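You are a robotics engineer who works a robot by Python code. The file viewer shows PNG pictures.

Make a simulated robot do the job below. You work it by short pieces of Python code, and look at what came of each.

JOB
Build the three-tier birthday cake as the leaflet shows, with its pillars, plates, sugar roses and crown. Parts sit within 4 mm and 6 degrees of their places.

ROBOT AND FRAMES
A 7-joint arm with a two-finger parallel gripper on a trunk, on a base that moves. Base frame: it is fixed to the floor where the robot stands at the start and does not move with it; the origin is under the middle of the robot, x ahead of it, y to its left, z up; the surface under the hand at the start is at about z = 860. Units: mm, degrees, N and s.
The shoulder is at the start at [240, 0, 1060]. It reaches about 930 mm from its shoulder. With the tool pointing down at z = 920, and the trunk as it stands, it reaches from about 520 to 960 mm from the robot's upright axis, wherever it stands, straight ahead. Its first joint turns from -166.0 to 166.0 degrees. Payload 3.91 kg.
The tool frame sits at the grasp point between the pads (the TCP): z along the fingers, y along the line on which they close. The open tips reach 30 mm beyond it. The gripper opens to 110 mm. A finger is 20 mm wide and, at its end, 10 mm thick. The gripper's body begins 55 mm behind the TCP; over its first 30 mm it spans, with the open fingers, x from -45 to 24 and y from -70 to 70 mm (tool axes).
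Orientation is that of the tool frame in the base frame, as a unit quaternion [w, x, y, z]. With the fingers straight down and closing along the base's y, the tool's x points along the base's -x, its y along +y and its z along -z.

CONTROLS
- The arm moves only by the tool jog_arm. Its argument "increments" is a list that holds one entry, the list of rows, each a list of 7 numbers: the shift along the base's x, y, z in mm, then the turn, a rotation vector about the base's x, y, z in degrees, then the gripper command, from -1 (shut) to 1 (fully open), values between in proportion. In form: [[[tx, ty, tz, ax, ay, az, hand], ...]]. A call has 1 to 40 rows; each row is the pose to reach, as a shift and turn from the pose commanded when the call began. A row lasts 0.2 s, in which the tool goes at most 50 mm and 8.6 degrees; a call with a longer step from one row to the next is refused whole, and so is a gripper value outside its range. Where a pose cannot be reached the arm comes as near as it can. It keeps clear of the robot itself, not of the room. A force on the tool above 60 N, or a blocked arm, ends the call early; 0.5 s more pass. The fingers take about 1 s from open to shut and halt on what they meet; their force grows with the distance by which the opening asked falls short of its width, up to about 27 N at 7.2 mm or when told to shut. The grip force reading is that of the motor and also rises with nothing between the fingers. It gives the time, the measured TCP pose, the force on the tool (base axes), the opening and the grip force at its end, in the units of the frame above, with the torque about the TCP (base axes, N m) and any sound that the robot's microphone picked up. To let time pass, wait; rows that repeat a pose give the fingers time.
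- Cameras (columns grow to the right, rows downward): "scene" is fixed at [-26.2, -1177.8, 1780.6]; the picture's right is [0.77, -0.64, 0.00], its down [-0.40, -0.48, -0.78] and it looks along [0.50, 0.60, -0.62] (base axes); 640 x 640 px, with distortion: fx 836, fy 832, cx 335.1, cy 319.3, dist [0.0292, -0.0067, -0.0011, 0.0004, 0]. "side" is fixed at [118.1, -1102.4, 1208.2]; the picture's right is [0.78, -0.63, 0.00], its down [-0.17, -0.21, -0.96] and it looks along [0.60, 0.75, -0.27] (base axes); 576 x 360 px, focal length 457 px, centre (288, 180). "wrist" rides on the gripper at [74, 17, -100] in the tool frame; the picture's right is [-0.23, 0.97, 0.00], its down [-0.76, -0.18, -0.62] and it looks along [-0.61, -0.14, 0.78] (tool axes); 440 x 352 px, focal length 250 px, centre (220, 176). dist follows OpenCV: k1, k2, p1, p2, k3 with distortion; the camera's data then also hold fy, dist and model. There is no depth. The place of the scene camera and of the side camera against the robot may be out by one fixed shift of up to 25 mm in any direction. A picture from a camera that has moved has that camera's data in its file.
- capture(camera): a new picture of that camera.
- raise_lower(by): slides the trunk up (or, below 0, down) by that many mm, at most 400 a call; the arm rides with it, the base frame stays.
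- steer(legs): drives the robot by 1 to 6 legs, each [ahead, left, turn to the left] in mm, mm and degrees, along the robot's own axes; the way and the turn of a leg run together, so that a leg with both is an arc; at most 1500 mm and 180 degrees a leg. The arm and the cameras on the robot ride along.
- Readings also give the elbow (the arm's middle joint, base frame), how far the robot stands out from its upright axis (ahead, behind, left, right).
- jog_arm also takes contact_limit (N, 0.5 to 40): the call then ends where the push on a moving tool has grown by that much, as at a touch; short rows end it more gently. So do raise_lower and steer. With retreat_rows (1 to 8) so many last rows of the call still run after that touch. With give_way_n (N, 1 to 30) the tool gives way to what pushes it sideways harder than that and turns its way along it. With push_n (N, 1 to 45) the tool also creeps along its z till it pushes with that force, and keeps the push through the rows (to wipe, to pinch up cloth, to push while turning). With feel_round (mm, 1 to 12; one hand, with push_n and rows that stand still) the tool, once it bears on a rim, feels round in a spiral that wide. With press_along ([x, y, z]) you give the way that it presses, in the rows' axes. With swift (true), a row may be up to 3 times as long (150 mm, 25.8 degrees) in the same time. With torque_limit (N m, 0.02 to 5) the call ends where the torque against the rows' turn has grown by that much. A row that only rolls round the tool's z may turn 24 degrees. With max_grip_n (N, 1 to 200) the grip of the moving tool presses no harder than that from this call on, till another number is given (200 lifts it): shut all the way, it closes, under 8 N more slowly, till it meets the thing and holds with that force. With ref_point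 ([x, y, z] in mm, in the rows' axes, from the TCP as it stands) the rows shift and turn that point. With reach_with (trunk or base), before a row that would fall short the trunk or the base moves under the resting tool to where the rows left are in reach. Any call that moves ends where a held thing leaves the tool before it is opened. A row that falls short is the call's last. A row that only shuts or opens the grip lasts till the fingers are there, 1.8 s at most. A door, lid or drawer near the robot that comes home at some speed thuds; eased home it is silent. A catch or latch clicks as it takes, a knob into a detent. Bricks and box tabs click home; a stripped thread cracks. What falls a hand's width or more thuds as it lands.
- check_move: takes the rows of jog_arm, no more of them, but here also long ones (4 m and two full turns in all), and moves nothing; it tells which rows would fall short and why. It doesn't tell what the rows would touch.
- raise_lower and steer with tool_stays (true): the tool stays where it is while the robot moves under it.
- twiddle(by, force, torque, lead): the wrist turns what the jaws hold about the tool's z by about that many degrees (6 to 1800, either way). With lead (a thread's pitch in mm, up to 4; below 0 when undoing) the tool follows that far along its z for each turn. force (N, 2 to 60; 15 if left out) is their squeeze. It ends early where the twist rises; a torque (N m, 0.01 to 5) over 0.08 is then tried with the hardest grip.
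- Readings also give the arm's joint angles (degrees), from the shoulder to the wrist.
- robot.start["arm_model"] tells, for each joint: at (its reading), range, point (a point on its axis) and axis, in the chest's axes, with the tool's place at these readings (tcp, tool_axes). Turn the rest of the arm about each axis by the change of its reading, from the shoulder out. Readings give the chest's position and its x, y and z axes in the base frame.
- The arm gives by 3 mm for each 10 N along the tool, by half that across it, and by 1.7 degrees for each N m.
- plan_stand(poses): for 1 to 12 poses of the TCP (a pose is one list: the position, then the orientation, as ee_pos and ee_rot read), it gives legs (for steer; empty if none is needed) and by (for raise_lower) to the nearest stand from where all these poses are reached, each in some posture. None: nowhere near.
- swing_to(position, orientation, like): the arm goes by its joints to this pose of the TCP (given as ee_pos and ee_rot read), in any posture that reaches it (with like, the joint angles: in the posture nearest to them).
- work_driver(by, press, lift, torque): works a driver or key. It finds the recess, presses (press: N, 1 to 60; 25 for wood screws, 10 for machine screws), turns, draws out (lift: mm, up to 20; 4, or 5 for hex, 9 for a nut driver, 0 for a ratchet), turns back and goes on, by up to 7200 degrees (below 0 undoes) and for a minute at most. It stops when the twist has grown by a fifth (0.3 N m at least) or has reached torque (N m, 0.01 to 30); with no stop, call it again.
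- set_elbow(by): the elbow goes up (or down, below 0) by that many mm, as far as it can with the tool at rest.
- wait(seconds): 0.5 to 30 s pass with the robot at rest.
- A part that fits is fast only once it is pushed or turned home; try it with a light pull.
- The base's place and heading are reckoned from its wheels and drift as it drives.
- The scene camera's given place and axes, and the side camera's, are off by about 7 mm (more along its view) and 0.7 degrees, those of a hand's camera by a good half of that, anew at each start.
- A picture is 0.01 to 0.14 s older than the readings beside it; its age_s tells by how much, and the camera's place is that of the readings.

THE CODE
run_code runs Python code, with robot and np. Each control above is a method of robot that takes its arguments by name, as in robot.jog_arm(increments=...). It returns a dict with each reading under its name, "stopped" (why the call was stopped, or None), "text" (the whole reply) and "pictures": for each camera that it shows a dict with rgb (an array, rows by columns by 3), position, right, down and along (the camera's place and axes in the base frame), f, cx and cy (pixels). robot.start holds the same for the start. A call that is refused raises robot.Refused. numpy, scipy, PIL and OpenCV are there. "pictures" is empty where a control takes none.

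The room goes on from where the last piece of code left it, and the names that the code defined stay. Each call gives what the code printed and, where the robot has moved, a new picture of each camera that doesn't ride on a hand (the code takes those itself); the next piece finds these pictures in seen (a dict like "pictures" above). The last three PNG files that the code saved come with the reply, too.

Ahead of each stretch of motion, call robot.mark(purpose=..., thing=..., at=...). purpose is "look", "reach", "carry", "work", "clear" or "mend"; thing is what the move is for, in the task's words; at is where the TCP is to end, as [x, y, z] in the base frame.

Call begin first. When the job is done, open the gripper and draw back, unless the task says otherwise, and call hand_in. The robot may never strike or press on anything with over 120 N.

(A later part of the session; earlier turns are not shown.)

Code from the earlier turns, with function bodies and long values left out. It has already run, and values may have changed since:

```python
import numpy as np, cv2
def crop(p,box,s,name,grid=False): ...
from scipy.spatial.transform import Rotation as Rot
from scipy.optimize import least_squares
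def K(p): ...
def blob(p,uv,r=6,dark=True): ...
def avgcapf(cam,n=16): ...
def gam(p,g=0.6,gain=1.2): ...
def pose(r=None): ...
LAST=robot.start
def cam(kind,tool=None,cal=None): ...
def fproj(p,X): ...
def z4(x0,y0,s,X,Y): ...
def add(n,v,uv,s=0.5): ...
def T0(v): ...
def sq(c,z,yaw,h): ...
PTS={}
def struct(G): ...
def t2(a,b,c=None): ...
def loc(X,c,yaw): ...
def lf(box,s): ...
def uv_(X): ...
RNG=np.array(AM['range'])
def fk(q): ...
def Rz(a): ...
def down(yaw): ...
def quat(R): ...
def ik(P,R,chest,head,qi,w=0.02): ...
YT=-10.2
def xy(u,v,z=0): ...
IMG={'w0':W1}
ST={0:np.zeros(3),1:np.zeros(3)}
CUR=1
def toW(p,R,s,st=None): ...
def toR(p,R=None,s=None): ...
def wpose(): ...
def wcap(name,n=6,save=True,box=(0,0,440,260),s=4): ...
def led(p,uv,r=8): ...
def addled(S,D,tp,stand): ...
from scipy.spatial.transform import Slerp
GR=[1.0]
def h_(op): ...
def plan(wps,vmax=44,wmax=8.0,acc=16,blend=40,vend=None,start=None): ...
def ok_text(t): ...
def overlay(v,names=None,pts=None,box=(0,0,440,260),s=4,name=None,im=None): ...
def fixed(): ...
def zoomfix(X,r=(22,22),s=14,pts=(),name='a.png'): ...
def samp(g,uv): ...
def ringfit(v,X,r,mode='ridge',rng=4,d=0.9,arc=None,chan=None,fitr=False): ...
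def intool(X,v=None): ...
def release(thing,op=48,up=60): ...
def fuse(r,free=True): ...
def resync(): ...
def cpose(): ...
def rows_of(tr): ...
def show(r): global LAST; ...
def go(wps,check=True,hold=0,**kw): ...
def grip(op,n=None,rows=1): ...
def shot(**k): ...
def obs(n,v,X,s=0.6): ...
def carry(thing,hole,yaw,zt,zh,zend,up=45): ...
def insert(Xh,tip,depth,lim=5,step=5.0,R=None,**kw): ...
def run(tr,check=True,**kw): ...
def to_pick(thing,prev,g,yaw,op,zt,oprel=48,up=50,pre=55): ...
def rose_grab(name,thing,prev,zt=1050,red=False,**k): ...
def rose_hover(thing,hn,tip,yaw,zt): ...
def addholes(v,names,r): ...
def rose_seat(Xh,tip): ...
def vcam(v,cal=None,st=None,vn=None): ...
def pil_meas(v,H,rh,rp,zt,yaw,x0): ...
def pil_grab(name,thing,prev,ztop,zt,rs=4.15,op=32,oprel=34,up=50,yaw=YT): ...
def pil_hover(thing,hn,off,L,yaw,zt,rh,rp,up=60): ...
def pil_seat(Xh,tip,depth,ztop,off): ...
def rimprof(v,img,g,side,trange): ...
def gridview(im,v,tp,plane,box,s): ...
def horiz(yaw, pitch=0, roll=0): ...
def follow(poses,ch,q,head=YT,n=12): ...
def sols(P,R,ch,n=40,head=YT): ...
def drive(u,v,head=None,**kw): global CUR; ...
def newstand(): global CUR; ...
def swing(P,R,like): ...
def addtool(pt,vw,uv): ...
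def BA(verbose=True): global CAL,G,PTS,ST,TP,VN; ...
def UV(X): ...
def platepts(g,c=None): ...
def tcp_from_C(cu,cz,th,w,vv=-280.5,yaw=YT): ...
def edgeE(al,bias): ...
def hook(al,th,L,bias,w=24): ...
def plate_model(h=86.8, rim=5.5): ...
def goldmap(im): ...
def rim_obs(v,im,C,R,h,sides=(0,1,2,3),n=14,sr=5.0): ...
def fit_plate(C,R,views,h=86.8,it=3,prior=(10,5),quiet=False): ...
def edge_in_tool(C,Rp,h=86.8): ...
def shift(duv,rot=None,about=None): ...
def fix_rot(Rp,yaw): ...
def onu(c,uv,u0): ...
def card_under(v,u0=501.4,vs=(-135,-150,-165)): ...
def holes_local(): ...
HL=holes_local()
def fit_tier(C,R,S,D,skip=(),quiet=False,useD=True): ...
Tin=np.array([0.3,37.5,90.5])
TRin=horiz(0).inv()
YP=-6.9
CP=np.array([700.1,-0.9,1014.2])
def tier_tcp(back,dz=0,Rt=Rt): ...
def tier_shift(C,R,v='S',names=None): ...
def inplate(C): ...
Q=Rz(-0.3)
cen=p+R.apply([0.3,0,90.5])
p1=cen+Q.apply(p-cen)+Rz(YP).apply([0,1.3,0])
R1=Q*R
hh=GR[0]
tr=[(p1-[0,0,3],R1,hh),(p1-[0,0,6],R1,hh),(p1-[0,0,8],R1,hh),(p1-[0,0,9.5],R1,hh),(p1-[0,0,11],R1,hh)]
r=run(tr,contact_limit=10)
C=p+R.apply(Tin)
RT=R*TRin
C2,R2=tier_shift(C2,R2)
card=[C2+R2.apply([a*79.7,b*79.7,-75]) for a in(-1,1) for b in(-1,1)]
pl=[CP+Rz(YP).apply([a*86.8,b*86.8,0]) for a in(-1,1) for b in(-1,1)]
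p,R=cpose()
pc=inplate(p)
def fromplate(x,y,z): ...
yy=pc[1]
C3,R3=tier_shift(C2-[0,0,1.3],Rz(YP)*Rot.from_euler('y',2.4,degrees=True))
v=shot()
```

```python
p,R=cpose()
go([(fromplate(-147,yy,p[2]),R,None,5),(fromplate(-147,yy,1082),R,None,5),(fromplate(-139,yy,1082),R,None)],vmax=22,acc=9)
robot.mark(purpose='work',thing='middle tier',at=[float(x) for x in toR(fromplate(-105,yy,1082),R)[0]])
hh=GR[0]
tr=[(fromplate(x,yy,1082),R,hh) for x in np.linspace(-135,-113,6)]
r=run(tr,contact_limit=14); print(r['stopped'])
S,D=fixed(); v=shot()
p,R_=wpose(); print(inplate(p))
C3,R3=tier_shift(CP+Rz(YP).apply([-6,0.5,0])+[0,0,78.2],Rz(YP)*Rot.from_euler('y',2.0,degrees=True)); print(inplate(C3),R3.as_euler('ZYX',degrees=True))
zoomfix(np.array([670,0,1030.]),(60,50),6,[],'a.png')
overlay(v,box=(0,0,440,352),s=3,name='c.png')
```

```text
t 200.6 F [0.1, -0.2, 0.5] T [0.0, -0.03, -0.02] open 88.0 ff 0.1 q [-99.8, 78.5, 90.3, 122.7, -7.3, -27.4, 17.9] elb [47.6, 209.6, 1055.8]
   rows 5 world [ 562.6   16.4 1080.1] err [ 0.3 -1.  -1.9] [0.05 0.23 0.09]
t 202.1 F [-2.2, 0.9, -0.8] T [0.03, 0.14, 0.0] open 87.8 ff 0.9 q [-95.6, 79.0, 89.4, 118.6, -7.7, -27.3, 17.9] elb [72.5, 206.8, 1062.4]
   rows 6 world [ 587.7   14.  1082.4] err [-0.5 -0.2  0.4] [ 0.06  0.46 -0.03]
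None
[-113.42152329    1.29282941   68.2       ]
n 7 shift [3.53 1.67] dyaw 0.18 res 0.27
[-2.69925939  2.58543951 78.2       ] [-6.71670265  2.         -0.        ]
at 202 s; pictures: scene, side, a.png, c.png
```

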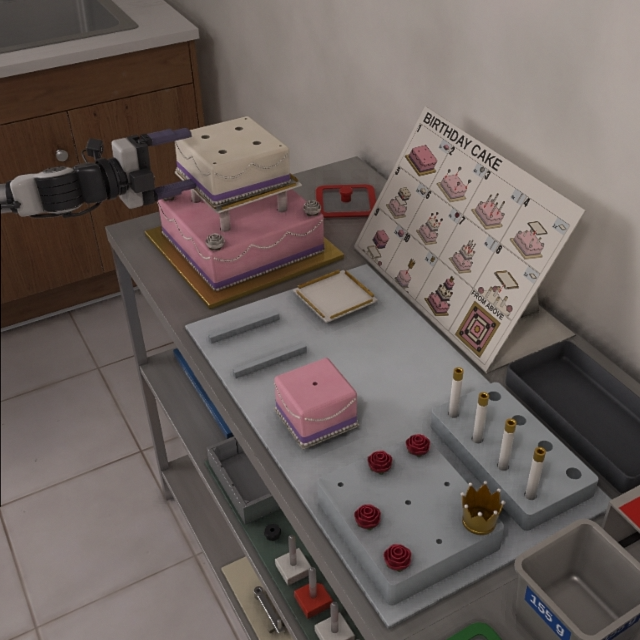

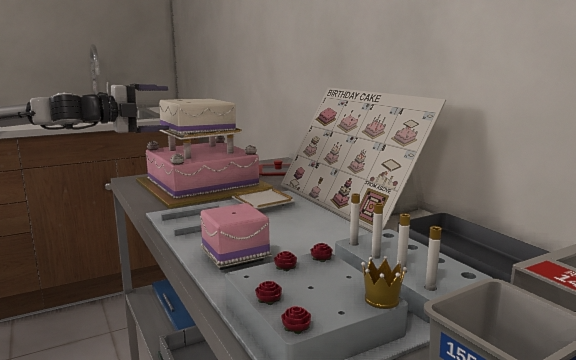

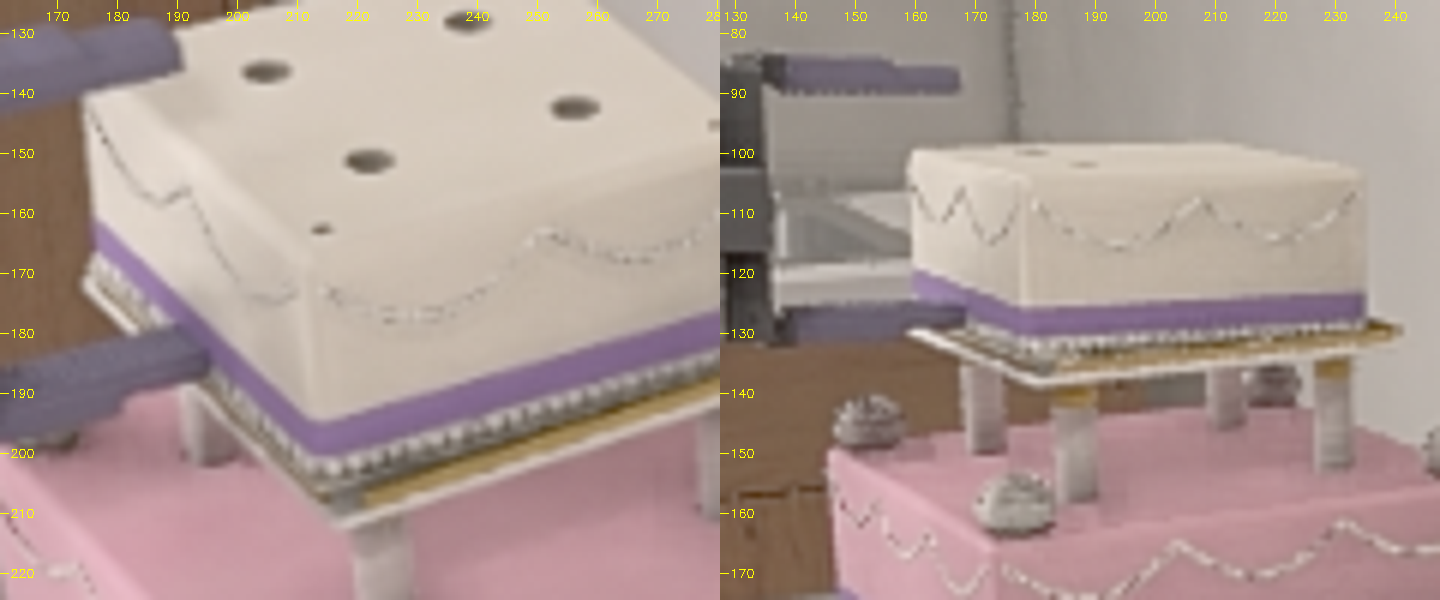

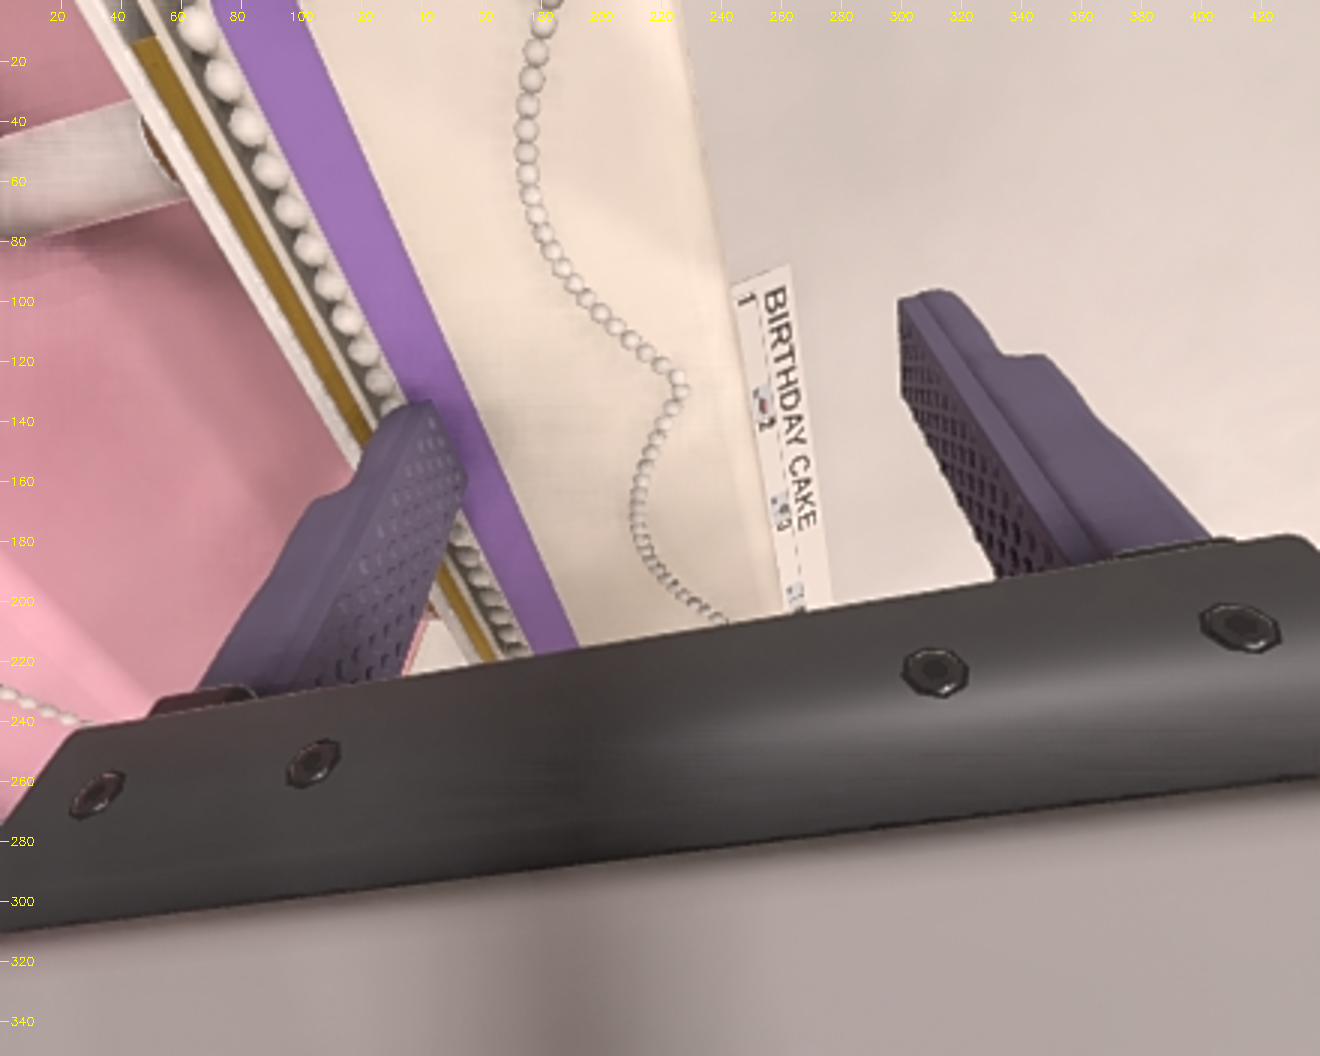

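```python
tr=[(fromplate(x,yy,1082),R,hh) for x in (-111,-109,-107.3)]
r=run(tr,contact_limit=10); print(r['stopped'])
S,D=fixed(); v=shot()
p,R_=wpose(); print(inplate(p))
for z in (75,76):
    C3,R3=tier_shift(CP+[0,0,z],Rz(YP)); print(inplate(C3),R3.as_euler('ZYX',degrees=True))
zoomfix(np.array([690,0,1030.]),(60,50),6,[],'a.png')
overlay(v,box=(0,0,440,352),s=3,name='c.png')
```

```text
t 203.2 F [-3.1, -0.3, 0.3] T [-0.03, 0.13, 0.02] open 87.8 ff 0.2 q [-94.8, 79.0, 89.2, 117.8, -7.7, -27.2, 17.9] elb [75.4, 206.0, 1061.2]
   rows 3 world [ 592.1   12.5 1082.4] err [-1.7 -1.1  0.4] [ 0.06  0.34 -0.02]
None
[-108.87153197    0.34016001   68.2       ]
n 7 shift [1.28 3.31] dyaw 0.1 res 0.2
[ 0.86942801  3.43737461 75.        ] [-6.80232001  0.          0.        ]
n 7 shift [0.23 1.65] dyaw 0.1 res 0.17
[ 0.03074788  1.66364011 76.        ] [-6.80241012  0.          0.        ]
at 203 s; pictures: scene, side, a.png, c.png
```

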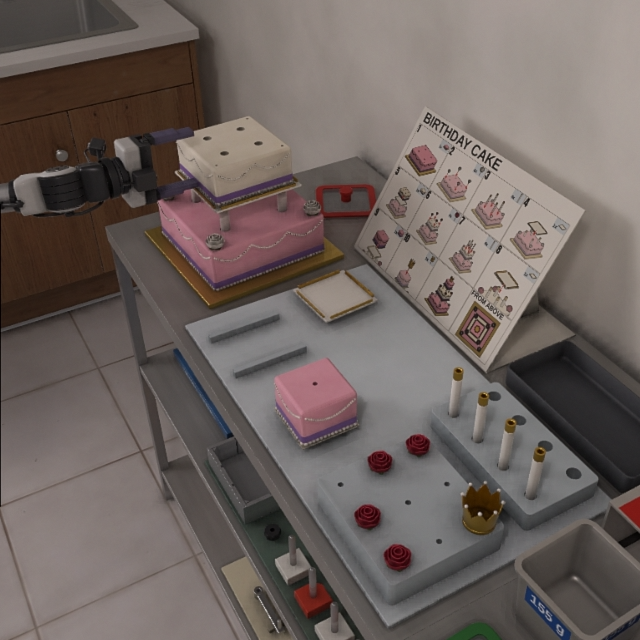

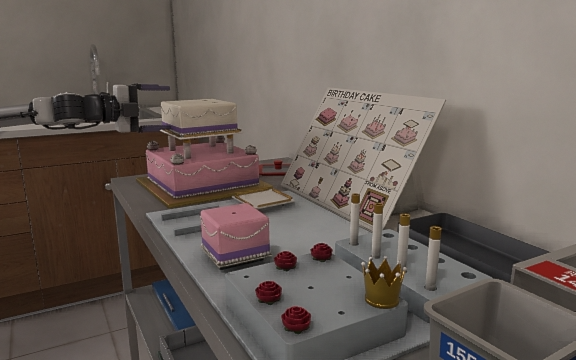

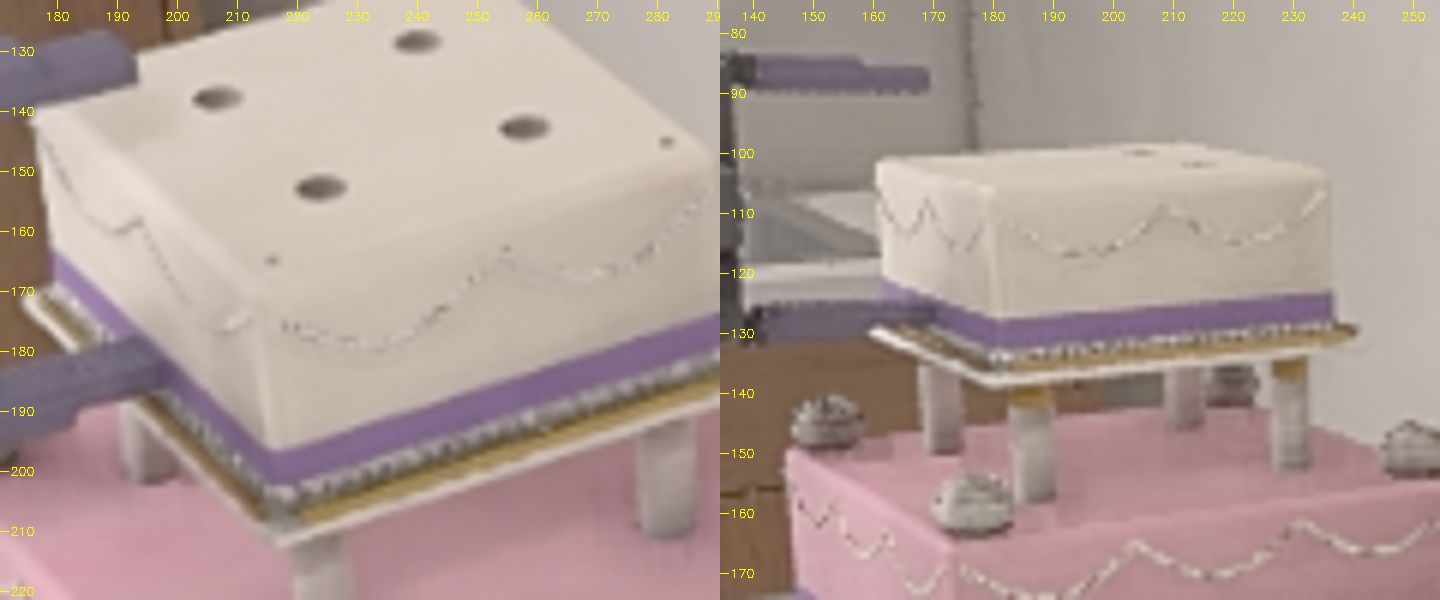

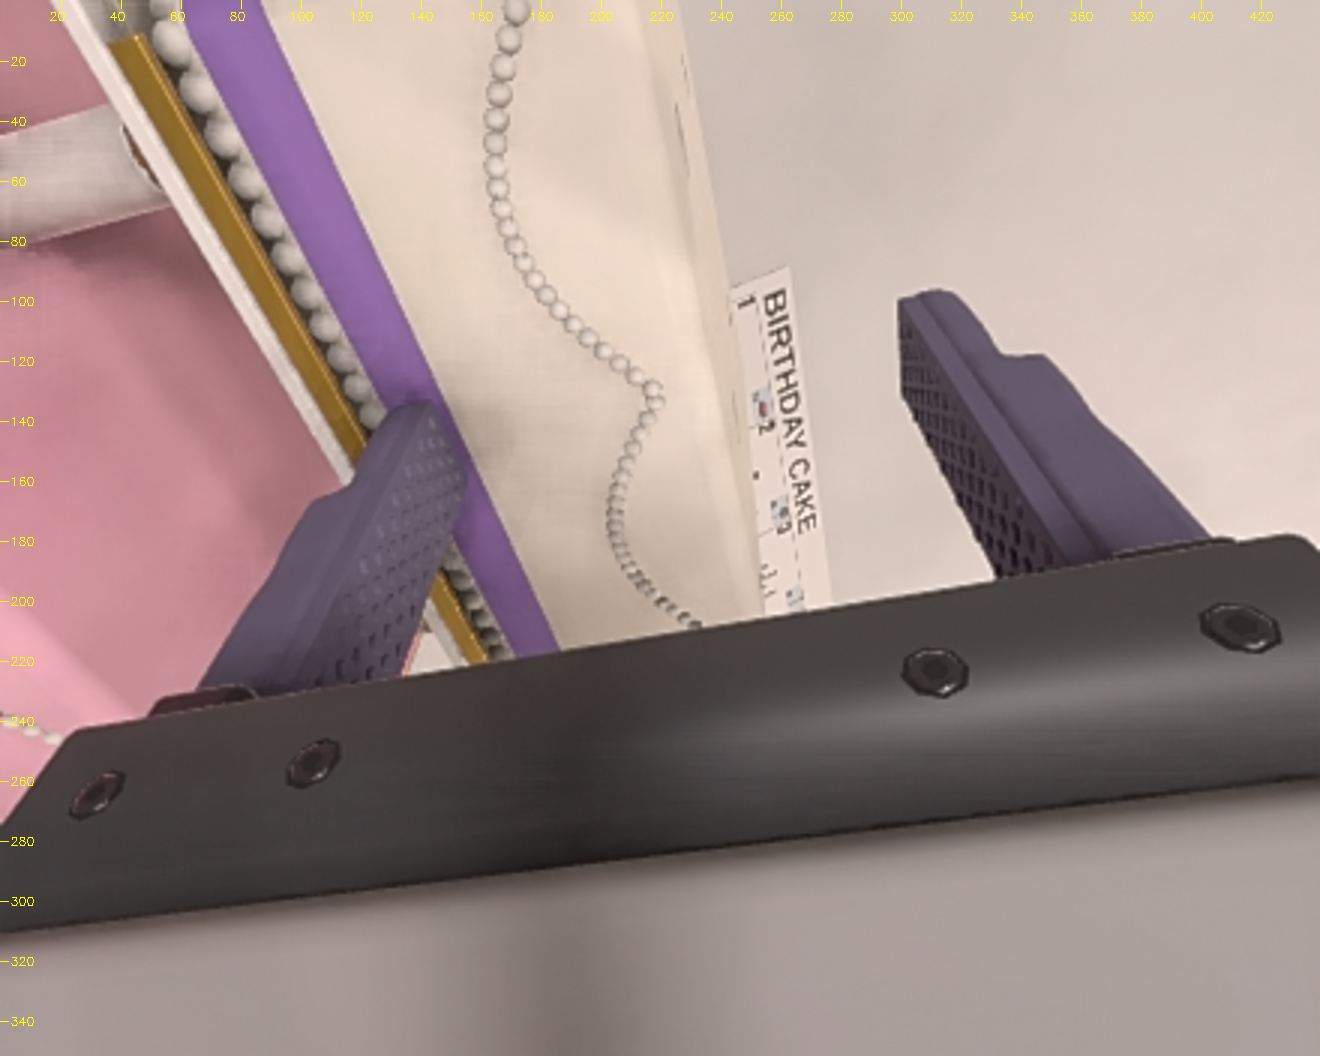

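```python
for z in (76,77,78):
    C3,R3=tier_shift(CP+[0,0,z],Rz(YP)); print(inplate(C3).round(2))
C3,R3=tier_shift(CP+[0,0,77],Rz(YP))
pts=[C3+R3.apply(q) for q in HL.values()]
zoomfix(np.array([700,0,1091.]),(45,16),8,pts,'a.png')
c=vcam('D')
for n,q in HL.items(): print(n,fproj(c,C3+R3.apply(q)).round(2))
a=crop(gam(IMG['D'],1.0,1.3),(165,92,240,110),18,'b.png',5)
```

```text
n 7 shift [0.23 1.65] dyaw 0.1 res 0.17
[ 0.03  1.66 76.  ]
n 7 shift [-0.82 -0.02] dyaw 0.09 res 0.17
[-0.82 -0.12 77.  ]
n 7 shift [-1.87 -1.68] dyaw 0.09 res 0.19
[-1.66 -1.89 78.  ]
n 7 shift [-0.82 -0.02] dyaw 0.09 res 0.17
M_nl [[165.27 100.7 ]]
MP_nl [[180.34 101.01]]
M_nr [[181.91 105.  ]]
MP_nr [[189.44 103.19]]
M_fr [[229.95 102.03]]
MP_fr [[214.12 101.7 ]]
M_fl [[210.25  98.19]]
MP_fl [[204.18  99.65]]
at 203 s; pictures: a.png, b.png
```

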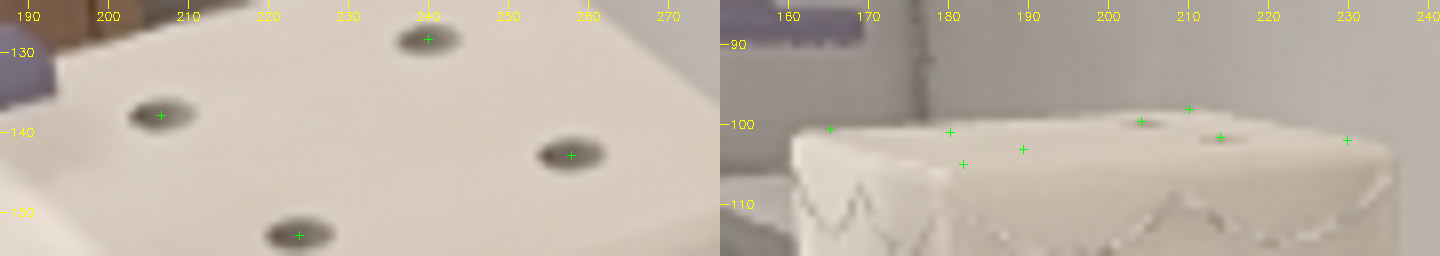

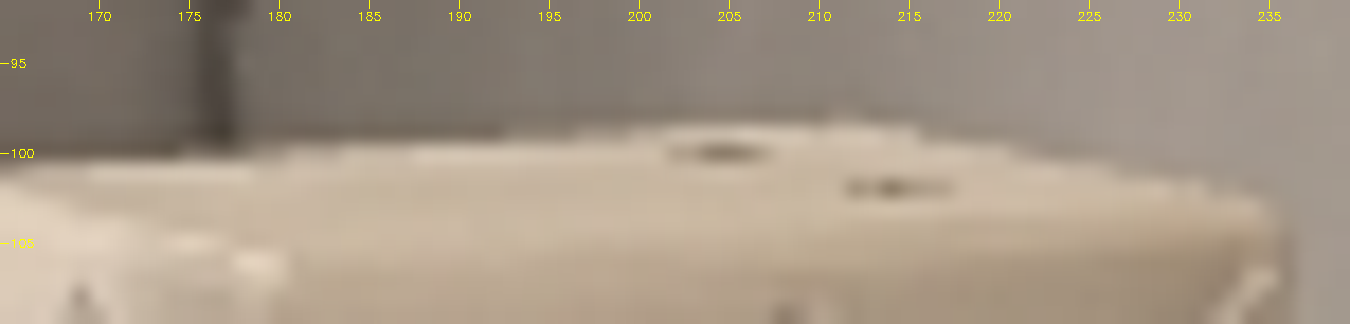

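```python
def chest_of(u0,v0,z,head=YT): 
    c=xy(u0,v0)+Rz(head).apply([140,0,0]); c[2]=z; return c
print(toW(np.array(LAST['chest position']),Rot.identity(),CUR)[0], chest_of(-215,-140,1129.5,-11))
def best_margin(P,R,ch,head=YT,branch=None,n=6,q_init=None):
    # maximise the joint margin over the self-motion
    Pc=Rz(head).inv().apply(np.array(P)-ch); Rc=(Rz(head).inv()*R).as_matrix()
    out=[]
    inits=q_init or [np.array([-30,105,50,100,-120,-100,-45.]),np.array([-30,105,50,100,50,100,80.]),np.array([40,105,-50,100,-50,100,0.]),np.array([40,105,-50,100,120,-100,0.])]
    for qi in inits:
        def f(q):
            p,M,_=fk(q); m=np.minimum(q-RNG[:,0],RNG[:,1]-q)
            return np.r_[(p-Pc)*3,np.degrees(Rot.from_matrix(M@Rc.T).as_rotvec())*10,3*np.exp(-m/8)]
        s=least_squares(f,qi,max_nfev=60); q=s.x
        out.append((round(float(np.min(np.minimum(q-RNG[:,0],RNG[:,1]-q))),1),round(float(np.linalg.norm(s.fun[:6])),2),q.round(0)))
    return out
ch=chest_of(85,-214,1165)
for z in (1130,1180,1240,1270,1300,1330):
    print(z)
    for o in best_margin([700,0,z],down(YP),ch)[:2]: print('   ',o)
```

```text
[ -99.80703559 -124.07910986 1129.5       ] [ -98.96611368 -126.4274253  1129.5       ]
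1130
    (17.1, 0.0, array([ -95.,  107.,   79.,   98., -108.,  -98.,  -10.]))
    (3.8, 0.05, array([-93.,  99.,  73.,  98.,  78., 105., 168.]))
1180
    (13.3, 0.0, array([ -94.,  111.,   76.,   94., -112., -102.,   -8.]))
    (2.5, 0.07, array([-92., 104.,  70.,  94.,  74., 108., 169.]))
1240
    (8.5, 0.02, array([ -92.,  115.,   73.,   87., -116., -107.,   -6.]))
    (0.2, 0.14, array([-90., 110.,  68.,  87.,  69., 111., 172.]))
1270
    (6.0, 0.03, array([ -91.,  118.,   72.,   83., -117., -109.,   -5.]))
    (-1.2, 0.2, array([-89., 113.,  67.,  83.,  68., 113., 173.]))
1300
    (3.3, 0.06, array([ -90.,  120.,   71.,   79., -118., -112.,   -3.]))
    (-2.9, 0.33, array([-88., 116.,  67.,  79.,  66., 116., 175.]))
1330
    (0.6, 0.12, array([ -88.,  123.,   71.,   73., -119., -114.,   -1.]))
    (-4.9, 0.57, array([-86., 119.,  67.,  73.,  65., 118., 177.]))
at 203 s; pictures: none, as the robot has not moved
```

```python
qi=[np.array([-60,105,70,100,-110,-100,-10.])]
for zc in (1165,1130):
  ch=chest_of(85,-214,zc); print(zc)
  for n,P in [('R1',[494,-628,948]),('R2',[555,-639,948]),('R3',[421,-686,948]),('R6',[409,-755,948]),('PS0',[652,-616,995]),('PS3',[622,-787,995]),('SP',[721,-260,905]),('T',[505,-475,930]),('crown',[530,-777,960]),('mid',[600,-350,1200]),('nl',[643,72,1127]),('fr',[757,-72,1127])]:
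    print(n,best_margin(P,down(YT),ch,q_init=qi))
```

```text
1165
R1 [(26.4, 0.0, array([ -11.,   94.,   94.,  121.,  -91.,  -85., -110.]))]
R2 [(30.3, 0.0, array([-12.,  94.,  94., 112., -92., -85., -99.]))]
R3 [(-24.2, 182.68, array([  47.,  147.,  171.,  126.,  -39.,   13., -194.]))]
R6 [(30.1, 0.02, array([  14.,   94.,   95.,  103.,  -93.,  -84., -117.]))]
PS0 [(27.0, 0.0, array([-18.,  97.,  91., 102., -97., -88., -84.]))]
PS3 [(26.9, 0.0, array([ 10.,  97.,  94.,  73., -98., -88., -83.]))]
SP [(31.2, 0.0, array([-69.,  91.,  99., 116., -87., -82., -47.]))]
T [(5.8, 0.02, array([ -38.,   93.,   97.,  141.,  -86.,  -84., -104.]))]
crown [(29.5, 0.0, array([ 10.,  94.,  95.,  88., -95., -86., -98.]))]
mid [(12.9, 0.0, array([ -65.,  111.,   59.,  123., -125., -102.,  -67.]))]
nl [(17.4, 0.0, array([-105.,  106.,   79.,   98., -108.,  -98.,    4.]))]
fr [(17.3, 0.0, array([ -82.,  107.,   81.,   95., -107.,  -98.,  -15.]))]
1130
R1 [(26.5, 0.0, array([ -11.,   96.,   90.,  121.,  -95.,  -87., -109.]))]
R2 [(27.9, 0.0, array([-13.,  96.,  91., 112., -95., -87., -99.]))]
R3 [(27.9, 0.0, array([   3.,   96.,   90.,  116.,  -95.,  -87., -119.]))]
R6 [(-25.2, 234.52, array([  51.,  147.,  172.,  116.,  -37.,   20., -197.]))]
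PS0 [(24.5, 0.0, array([ -18.,   99.,   88.,  101., -100.,  -91.,  -83.]))]
PS3 [(24.2, 0.0, array([  10.,  100.,   92.,   72., -100.,  -91.,  -82.]))]
SP [(30.7, 0.0, array([-69.,  93.,  95., 116., -91., -84., -47.]))]
T [(5.6, 0.02, array([ -38.,   95.,   91.,  141.,  -92.,  -86., -103.]))]
crown [(26.9, 0.0, array([ 10.,  97.,  92.,  88., -97., -88., -97.]))]
mid [(10.2, 0.01, array([ -65.,  114.,   56.,  119., -128., -105.,  -66.]))]
nl [(14.7, 0.0, array([-105.,  109.,   77.,   96., -111., -100.,    5.]))]
fr [(14.6, 0.0, array([ -82.,  109.,   78.,   92., -110., -100.,  -14.]))]
at 203 s; pictures: none, as the robot has not moved
```

```python
def boxd(X,c,h,z0,z1):
    q=Rz(-YP).apply(X-np.r_[c[:2],0]); d=np.c_[np.abs(q[:,0])-h,np.abs(q[:,1])-h,np.maximum(z0-q[:,2],q[:,2]-z1)]
    return np.linalg.norm(np.maximum(d,0),axis=1)
CAKE=[(120,868,980),(87,1005,1020),(82,1020,1115),(55,1115,1148),(48,1148,1218)]
def clear_of(pts,lev=5):
    segs=[(pts[1],pts[3]),(pts[3],pts[5])]
    X=np.vstack([a+(b-a)*np.linspace(0,1,25)[:,None] for a,b in segs])
    return min(boxd(X,CP,*b).min() for b in CAKE[:lev])
def ik2(P,R,ch,q2,qi,head=YT):
    Pc=Rz(head).inv().apply(np.array(P)-ch); Rc=(Rz(head).inv()*R).as_matrix()
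    def f(q):
        p,M,_=fk(q); return np.r_[p-Pc,np.degrees(Rot.from_matrix(M@Rc.T).as_rotvec())*3,0.5*(q[1]-q2)]
    s=least_squares(f,np.clip(qi,RNG[:,0]+.1,RNG[:,1]-.1),bounds=(RNG[:,0],RNG[:,1]))
    return s.x,np.linalg.norm(s.fun[:6]),Rz(head).apply(fk(s.x)[2])+ch
qi=np.array([-50,100,85,100,-100,-90,-50.])
for u0,v0 in [(85,-214),(85,-290),(85,-350),(40,-290)]:
    ch=chest_of(u0,v0,1160); print('stand',u0,v0)
    for n,P,lev in [('SP',[721,-260,905],4),('T',[505,-475,930],4),('T up',[505,-475,1100],4),('midT',[600,-240,1230],4),('midC',[600,-350,1150],5),('crown',[530,-777,960],5),('nl',[643,72,1127],3)]:
        o=[]
        for q2 in (85,100,115):
            q,e,pts=ik2(P,down(YT),ch,q2,qi); o.append((int(clear_of(pts,lev)),round(e,1),int(q[3])))
        print('  ',n,o)
    for z in (1240,1290): print('   top',z,best_margin([700,0,z],down(YP),ch,q_init=[np.array([-92,115,73,87,-116,-107,-6.])]))
    print('   fl',best_margin([772,57,1170],down(YP),ch,q_init=[np.array([-92,115,73,87,-116,-107,-6.])]),best_margin([738,30,1240],down(YP),ch,q_init=[np.array([-92,115,73,87,-116,-107,-6.])]))
```

```text
stand 85 -214
   SP [(30, np.float64(0.0), 115), (64, np.float64(0.0), 115), (110, np.float64(0.0), 115)]
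   T [(57, np.float64(0.0), 141), (117, np.float64(0.0), 141), (200, np.float64(0.0), 141)]
   T up [(104, np.float64(0.0), 135), (127, np.float64(0.0), 135), (200, np.float64(0.0), 135)]
   midT [(222, np.float64(1.6), 120), (223, np.float64(0.3), 119), (280, np.float64(0.0), 119)]
   midC [(90, np.float64(0.6), 127), (116, np.float64(0.0), 127), (187, np.float64(0.0), 127)]
   crown [(316, np.float64(0.0), 88), (329, np.float64(0.0), 88), (354, np.float64(0.0), 88)]
   nl [(188, np.float64(0.4), 98), (203, np.float64(0.0), 98), (215, np.float64(0.0), 98)]
   top 1240 [(8.1, 0.02, array([ -92.,  116.,   73.,   87., -116., -107.,   -6.]))]
   top 1290 [(3.8, 0.05, array([ -90.,  120.,   72.,   79., -118., -111.,   -3.]))]
   fl [(13.2, 0.0, array([ -82.,  111.,   84.,   71., -108., -102.,    4.]))] [(7.7, 0.02, array([ -85.,  116.,   78.,   75., -113., -107.,    1.]))]
stand 85 -290
   SP [(72, np.float64(0.0), 111), (90, np.float64(0.0), 111), (131, np.float64(0.0), 111)]
   T [(75, np.float64(0.0), 146), (128, np.float64(0.0), 146), (212, np.float64(0.0), 146)]
   T up [(96, np.float64(0.0), 140), (147, np.float64(0.0), 140), (236, np.float64(0.0), 140)]
   midT [(258, np.float64(1.6), 115), (260, np.float64(0.3), 115), (304, np.float64(0.0), 115)]
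   midC [(147, np.float64(0.6), 127), (181, np.float64(0.0), 126), (239, np.float64(0.0), 126)]
   crown [(341, np.float64(0.0), 102), (355, np.float64(0.0), 102), (386, np.float64(0.0), 102)]
   nl [(188, np.float64(0.5), 83), (202, np.float64(0.0), 83), (215, np.float64(0.0), 83)]
   top 1240 [(7.7, 0.02, array([ -90.,  116.,   79.,   73., -113., -107.,    7.]))]
   top 1290 [(3.3, 0.06, array([ -87.,  120.,   78.,   65., -115., -112.,   10.]))]
   fl [(12.8, 0.01, array([ -76.,  111.,   91.,   52., -107., -102.,   19.]))] [(7.3, 0.02, array([ -81.,  116.,   85.,   58., -111., -108.,   15.]))]
stand 85 -350
   SP [(104, np.float64(0.0), 106), (116, np.float64(0.0), 106), (148, np.float64(0.0), 106)]
   T [(136, np.float64(8.5), 146), (168, np.float64(8.5), 146), (241, np.float64(8.5), 146)]
   T up [(124, np.float64(0.0), 142), (190, np.float64(0.0), 142), (287, np.float64(0.0), 142)]
   midT [(283, np.float64(1.7), 110), (284, np.float64(0.4), 110), (319, np.float64(0.0), 110)]
   midC [(195, np.float64(0.6), 124), (230, np.float64(0.0), 124), (275, np.float64(0.0), 124)]
   crown [(348, np.float64(0.0), 111), (368, np.float64(0.0), 111), (407, np.float64(0.0), 111)]
   nl [(185, np.float64(0.5), 68), (200, np.float64(0.0), 68), (215, np.float64(0.0), 68)]
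   top 1240 [(7.3, 0.02, array([ -85.,  116.,   85.,   59., -111., -108.,   19.]))]
   top 1290 [(2.8, 0.07, array([ -81.,  121.,   87.,   49., -112., -112.,   23.]))]
   fl [(12.2, 0.03, array([ -61.,  111.,  115.,   19., -120., -103.,   40.]))] [(6.8, 0.03, array([ -72.,  117.,   96.,   36., -111., -108.,   30.]))]
stand 40 -290
   SP [(82, np.float64(0.0), 102), (98, np.float64(0.0), 102), (137, np.float64(0.0), 102)]
   T [(109, np.float64(0.0), 139), (149, np.float64(0.0), 139), (230, np.float64(0.0), 139)]
   T up [(112, np.float64(0.0), 134), (166, np.float64(0.0), 134), (256, np.float64(0.0), 134)]
   midT [(264, np.float64(1.7), 109), (265, np.float64(0.4), 109), (303, np.float64(0.0), 109)]
   midC [(166, np.float64(0.6), 119), (196, np.float64(0.0), 119), (246, np.float64(0.0), 119)]
   crown [(341, np.float64(0.0), 95), (360, np.float64(0.0), 95), (400, np.float64(0.0), 95)]
   nl [(188, np.float64(0.5), 76), (202, np.float64(0.0), 76), (215, np.float64(0.0), 76)]
   top 1240 [(7.4, 0.02, array([ -81.,  116.,   82.,   64., -111., -108.,    9.]))]
   top 1290 [(3.0, 0.06, array([ -77.,  121.,   83.,   55., -113., -112.,   13.]))]
   fl [(12.5, 0.01, array([ -64.,  111.,   98.,   36., -109., -102.,   25.]))] [(7.0, 0.02, array([ -71.,  117.,   91.,   45., -110., -108.,   19.]))]
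at 203 s; pictures: none, as the robot has not moved
```

```python
b=np.array(LAST['robot x, y, heading'],float); bw=toW(np.r_[b[:2],0],Rot.identity(),CUR)[0]; print(UV(bw),b[2]+ST[CUR][2])
NS=(55,-280); dv=xy(*NS)-bw; dv[2]=0
pre=np.r_[PTS['R1'][:2],1015]-dv; print(UV(pre))
p,R=cpose()
W1=fromplate(-165,yy,1086)
wps=[(W1,R,None,25),(xy(470,-150,1075),Slerp([0,1],Rot.concatenate([R,down(YT)]))(0.55),None,120),(pre,down(YT),44)]
tr=plan(wps,start=cpose()); print(len(tr))
ch=toW(np.array(LAST['chest position']),Rot.identity(),CUR)[0]
q=np.array(LAST['joint angles'],float)
for P,Q,h in tr:
    q,e,pts=ik(P,Q,ch,-11,q,w=0.05); print(UV(P).round(0),q.round(0),round(e,1),UV(pts[3]).round(0),int(np.linalg.norm(pts[5]-pts[1])))
print(robot.check_move(increments=[rows_of(tr)])['text'])
```

```text
[-216.7893785  -138.29345636    0.        ] -11.000948021268735
[ 325.68218495 -389.30594639 1015.        ]
19
[ 571.  118. 1083.] [-97.  79.  89. 119.  -7. -27.  18.] 0.0 [  22.  214. 1059.] 424
[ 545.  116. 1085.] [-101.   79.   90.  123.   -8.  -27.   18.] 0.0 [  -3.  213. 1060.] 403
[ 521.  100. 1085.] [-103.   80.   90.  130.  -10.  -34.   17.] 0.0 [ -17.  213. 1066.] 369
[ 515.   68. 1084.] [-100.   81.   89.  135.  -15.  -48.   13.] 0.0 [   4.  216. 1075.] 341
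[ 508.   36. 1083.] [-95.  82.  86. 139. -19. -61.   8.] 0.0 [  36.  218. 1085.] 320
[ 502.    5. 1081.] [-88.  84.  84. 141. -25. -74.   3.] 0.0 [  76.  215. 1095.] 307
[ 495.  -27. 1080.] [-81.  85.  81. 142. -31. -86.  -4.] 0.0 [ 121.  206. 1104.] 303
[ 489.  -59. 1079.] [-73.  86.  78. 141. -37. -97. -11.] 0.0 [ 167.  190. 1111.] 307
[ 481.  -90. 1077.] [ -65.   86.   75.  139.  -44. -106.  -18.] 0.0 [ 210.  168. 1113.] 317
[ 471. -123. 1074.] [ -58.   85.   72.  137.  -50. -114.  -26.] 0.0 [ 249.  142. 1111.] 328
[ 458. -156. 1069.] [ -53.   91.   73.  135.  -61. -115.  -39.] 0.0 [ 273.  121. 1144.] 341
[ 443. -190. 1063.] [ -48.   94.   74.  133.  -71. -115.  -51.] 0.0 [ 293.   97. 1164.] 353
[ 425. -224. 1056.] [ -43.   95.   74.  131.  -79. -115.  -61.] 0.0 [ 313.   72. 1170.] 364
[ 405. -259. 1048.] [ -38.   94.   74.  129.  -85. -115.  -71.] 0.0 [ 331.   46. 1164.] 373
[ 383. -293. 1039.] [ -33.   92.   73.  127.  -90. -114.  -81.] 0.0 [ 347.   20. 1153.] 382
[ 362. -328. 1030.] [ -28.   90.   73.  126.  -93. -112.  -90.] 0.0 [ 359.   -5. 1141.] 390
[ 343. -361. 1022.] [ -24.   88.   73.  125.  -95. -109.  -97.] 0.0 [ 367.  -28. 1127.] 396
[ 330. -382. 1017.] [ -22.   87.   73.  124.  -96. -107. -102.] 0.0 [ 371.  -41. 1119.] 399
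[ 326. -389. 1015.] [ -21.   86.   73.  124.  -96. -106. -104.] 0.0 [ 372.  -46. 1115.] 401
every row is in reach
at 203 s; pictures: scene, side
```

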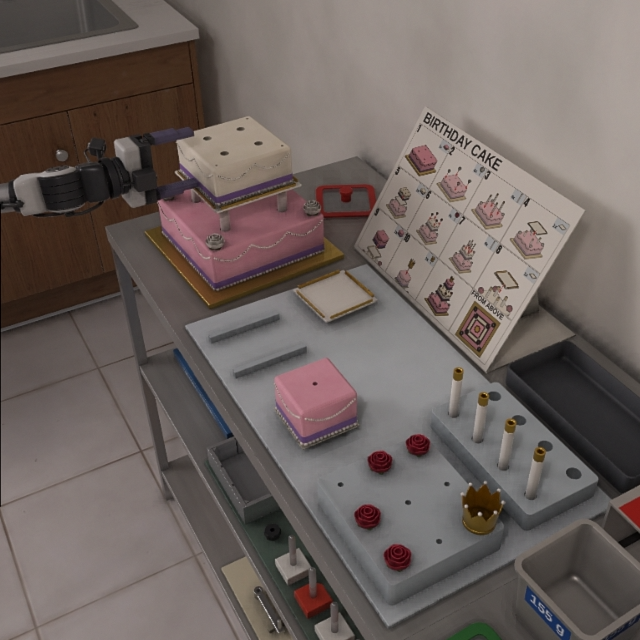

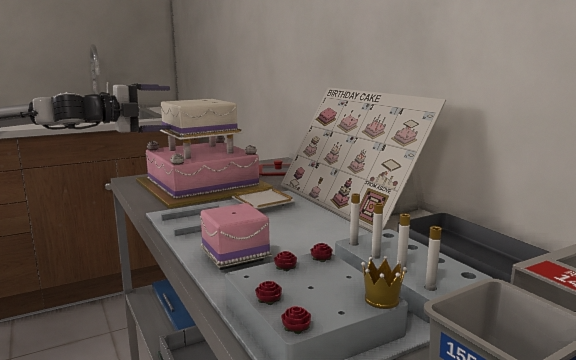

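```python
qa,_,_=ik(W1,R,ch,-11,np.array(LAST['joint angles'],float),w=0.05)
qb,e,_=ik2(pre,down(YT),ch,95,np.array([-21,95,85,124,-96,-90,-104.]),head=-11); print(qa.round(0),qb.round(0),e)
def fkw(q,ch,head):
    p,M,_=fk(q); return Rz(head).apply(p)+ch,Rz(head)*Rot.from_matrix(M)
mids=[fkw(qa+(qb-qa)*t,ch,-11) for t in (0.25,0.5,0.75)]
for P,Q in mids: print(UV(P).round(0),Q.apply([0,0,1]).round(2))
m=[(P.copy(),Q) for P,Q in mids]
wps=[(W1,R,None,20)]+[(np.r_[P[:2],max(P[2],z)],Q,None,70) for (P,Q),z in zip(m,(1075,1055,1035))]+[(pre,down(YT),44)]
tr=plan(wps,start=cpose()); print(len(tr))
q=np.array(LAST['joint angles'],float)
for P,Q,h in tr:
    q,e,pts=ik(P,Q,ch,-11,q,w=0.05); print(UV(P).round(0),q.round(0),round(e,1),UV(pts[3]).round(0),int(np.linalg.norm(pts[5]-pts[1])), 'tip',UV(P+Q.apply([0,0,30])).round(0))
print(robot.check_move(increments=[rows_of(tr)])['text'])
```

```text
[-104.   79.   90.  127.   -8.  -27.   18.] [ -24.   95.   78.  124. -101.  -97. -102.] 9.464891415138915e-13
[ 582.  -22. 1057.] [ 0.91 -0.25 -0.33]
[ 564. -183. 1022.] [ 0.67 -0.36 -0.65]
[ 466. -319. 1002.] [ 0.3  -0.3  -0.91]
22
[ 571.  118. 1083.] [-97.  79.  89. 119.  -7. -27.  18.] 0.0 [  22.  214. 1059.] 424 tip [ 601.  119. 1082.]
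[ 544.  116. 1085.] [-101.   79.   90.  124.   -8.  -27.   18.] 0.0 [  -5.  213. 1060.] 401 tip [ 574.  118. 1083.]
[ 530.  102. 1085.] [-102.   80.   90.  127.  -11.  -30.   16.] 0.0 [ -13.  213. 1066.] 382 tip [ 560.  104. 1083.]
[ 540.   78. 1083.] [-99.  80.  89. 128. -17. -35.  12.] 0.0 [   8.  215. 1071.] 378 tip [ 570.   79. 1079.]
[ 550.   54. 1081.] [-95.  81.  87. 128. -22. -39.   8.] 0.0 [  31.  216. 1073.] 377 tip [ 580.   54. 1076.]
[ 560.   30. 1079.] [-92.  80.  86. 128. -27. -43.   4.] 0.0 [  54.  215. 1072.] 378 tip [ 590.   29. 1072.]
[ 570.    5. 1077.] [-88.  80.  84. 127. -31. -46.  -0.] 0.0 [  78.  211. 1070.] 382 tip [ 599.    4. 1069.]
[ 576.  -22. 1075.] [-84.  80.  82. 127. -36. -50.  -5.] 0.0 [ 102.  207. 1069.] 383 tip [ 604.  -24. 1064.]
[ 578.  -51. 1071.] [-80.  79.  81. 127. -40. -55. -10.] 0.0 [ 127.  200. 1069.] 383 tip [ 605.  -54. 1059.]
[ 575.  -83. 1067.] [-75.  80.  79. 127. -44. -61. -16.] 0.0 [ 153.  192. 1072.] 382 tip [ 601.  -87. 1053.]
[ 571. -116. 1063.] [-71.  80.  77. 127. -48. -66. -22.] 0.0 [ 179.  181. 1074.] 384 tip [ 596. -120. 1047.]
[ 567. -149. 1059.] [-66.  80.  76. 126. -52. -70. -29.] 0.0 [ 204.  168. 1075.] 388 tip [ 590. -154. 1041.]
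[ 557. -181. 1055.] [-61.  80.  74. 126. -56. -74. -36.] 0.0 [ 228.  153. 1078.] 391 tip [ 578. -188. 1035.]
[ 540. -215. 1050.] [-57.  81.  73. 126. -60. -80. -43.] 0.0 [ 252.  136. 1083.] 391 tip [ 559. -221. 1028.]
[ 517. -248. 1045.] [-52.  82.  72. 126. -65. -85. -52.] 0.0 [ 276.  115. 1091.] 392 tip [ 534. -255. 1022.]
[ 493. -281. 1041.] [-46.  83.  72. 125. -70. -89. -60.] 0.0 [ 298.   92. 1096.] 395 tip [ 507. -287. 1015.]
[ 465. -310. 1036.] [-41.  84.  71. 125. -75. -93. -69.] 0.0 [ 318.   67. 1101.] 397 tip [ 476. -316. 1008.]
[ 431. -335. 1030.] [-36.  85.  72. 125. -81. -97. -78.] 0.0 [ 335.   41. 1109.] 397 tip [ 440. -340. 1002.]
[ 394. -355. 1025.] [ -31.   86.   72.  125.  -86. -101.  -87.] 0.0 [ 351.   13. 1117.] 396 tip [ 399. -359.  995.]
[ 357. -374. 1019.] [ -26.   87.   73.  124.  -92. -103.  -96.] 0.0 [ 363.  -17. 1122.] 397 tip [ 359. -375.  990.]
[ 334. -385. 1016.] [ -23.   88.   74.  124.  -96. -104. -101.] 0.0 [ 370.  -36. 1124.] 400 tip [ 335. -385.  986.]
[ 326. -389. 1015.] [ -22.   88.   74.  124.  -97. -105. -103.] 0.0 [ 372.  -44. 1124.] 401 tip [ 326. -389.  985.]
every row is in reach
at 203 s; pictures: scene, side
```

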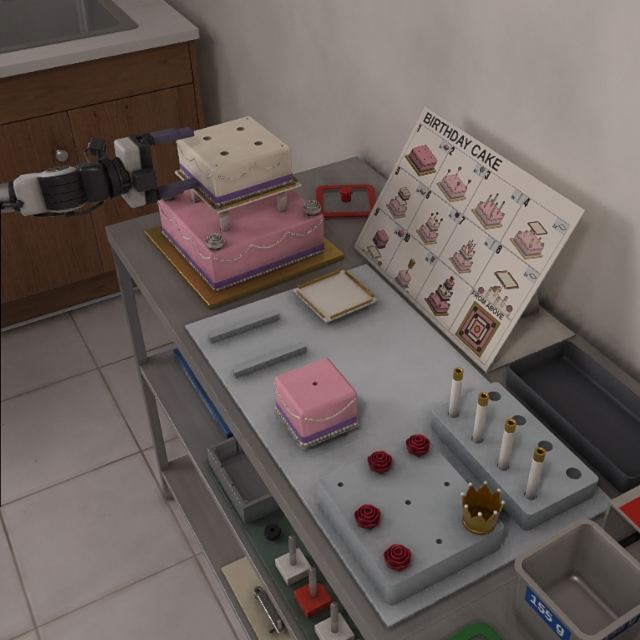

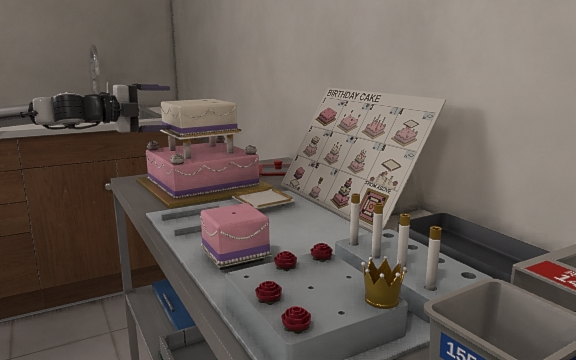

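```python
wps=[(W1,R,None,20),(xy(528,-22,1078),m[0][1],None,70),(xy(510,-183,1058),m[1][1],None,70),(xy(432,-312,1035),m[2][1],None,70),(pre,down(YT),44)]
tr=plan(wps,start=cpose()); print(len(tr))
q=np.array(LAST['joint angles'],float); mm=[]
for P,Q,h in tr:
    q,e,pts=ik(P,Q,ch,-11,q,w=0.05); mm.append((e,np.min(np.minimum(q-RNG[:,0],RNG[:,1]-q))))
print(np.max(mm,0),np.min(mm,0))
assert np.max(mm,0)[0]<0.5 and np.min(mm,0)[1]>5
robot.mark(purpose='clear',thing='middle tier',at=[float(x) for x in toR(pre)])
r=run(tr); print(LAST['text'])
```

```text
22
[ 0.01468635 27.69879815] [ 0.00158224 10.26901858]
t 208.1 F [0.6, 0.0, -0.6] T [0.03, -0.02, 0.04] open 43.9 ff 0.1 q [-22.5, 87.1, 79.8, 125.0, -93.5, -100.4, -103.2] elb [363.4, -105.0, 1154.7]
   rows 22 world [ 251.4 -441.5 1015. ] err [-0.2 -0.6  0. ] [ 0.33 -0.14 -0.03]
clock: 208.1
ee_pos: [256.3, -441.7, 1015.0]
ee_rot: [0.001, 0.09, 0.996, 0.003]
wrist_force: [0.6, 0.0, -0.6]
wrist_torque: [0.03, -0.02, 0.04]
opening: 43.9
finger_force: 0.1
joint angles: [-22.5, 87.1, 79.8, 125.0, -93.5, -100.4, -103.2]
elbow: [363.4, -105.0, 1154.7]
joints allow a turn about the tool's z of: [270.0, -70.0]
trunk travel left (down, up): [-644.0, 38.0]
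robot x, y, heading: [-232.4, -97.0, -11.1]
stands out: [643.0, 340.0, 340.0, 340.0]
chest position: [-94.1, -124.5, 1166.3]
chest axes: [[0.9823, -0.1872, 0.0], [0.1872, 0.9823, 0.0], [0.0, 0.0, 1.0]]
at 208 s; pictures: scene, side
```

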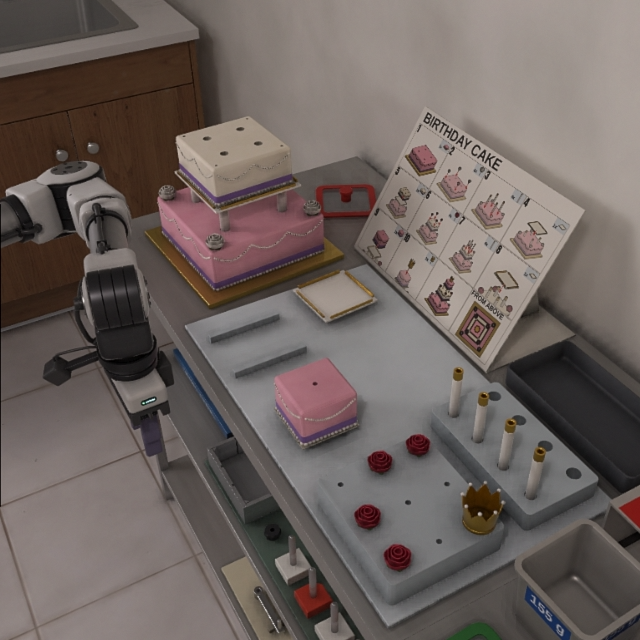

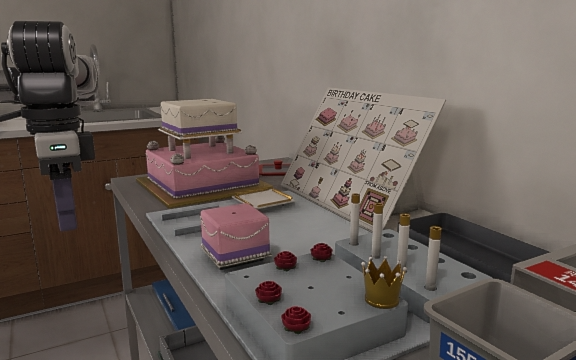

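```python
S,D=fixed(); addled(S,D,pose(),CUR)
CM,RM=tier_shift(CP+[0,0,76.3],Rz(YP)); print(CM,RM.as_euler('ZYX',degrees=True))
robot.mark(purpose='reach',thing='red rose',at=[float(x) for x in toR(np.r_[PTS['R1'][:2],948])])
drive(*NS)
print(LAST['text'])
S,D=fixed(); v=shot(); vA=v
p,R=wpose(); print(p,UV(p))
overlay(v,[n for n in PTS if n[0] in 'CRP' or n in('mat_nr','H0')],box=(0,0,440,352),s=3,name='c.png')
```

```text
led S [149.6 400.3] [-1.7 -0.2]
led D [ 58.6 146.8] [-1.  -0.2]
n 8 shift [-0.7   1.14] dyaw 0.15 res 0.19
[ 699.39538164    0.2368053  1090.5       ] [-6.74820559  0.          0.        ]
leg [ 273.8 -138.     0. ] 0
t 210.4 F [-0.3, 0.4, 0.7] T [0.01, 0.01, -0.03] open 43.9 ff 0.1 q [-22.6, 87.0, 79.7, 125.1, -93.4, -100.2, -103.0] elb [591.5, -289.8, 1153.6]
[-1.0, -277.8, -11.2] None
clock: 210.4
ee_pos: [480.3, -629.1, 1015.5]
ee_rot: [0.0, 0.095, 0.995, 0.002]
wrist_force: [-0.3, 0.4, 0.7]
wrist_torque: [0.01, 0.01, -0.03]
opening: 43.9
finger_force: 0.1
joint angles: [-22.6, 87.0, 79.7, 125.1, -93.4, -100.2, -103.0]
elbow: [591.5, -289.8, 1153.6]
trunk travel left (down, up): [-681.0, 1.0]
robot x, y, heading: [-1.0, -277.8, -11.2]
stands out: [643.0, 340.0, 340.0, 340.0]
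chest position: [134.6, -307.8, 1165.9]
chest axes: [[0.9801, -0.1983, -0.0004], [0.1983, 0.9801, 0.0001], [0.0003, -0.0002, 1.0]]
[ 475.76583219 -628.48482343 1015.5       ] [ 579.54171421 -534.30113405 1015.5       ]
at 210 s; pictures: scene, side, c.png
```

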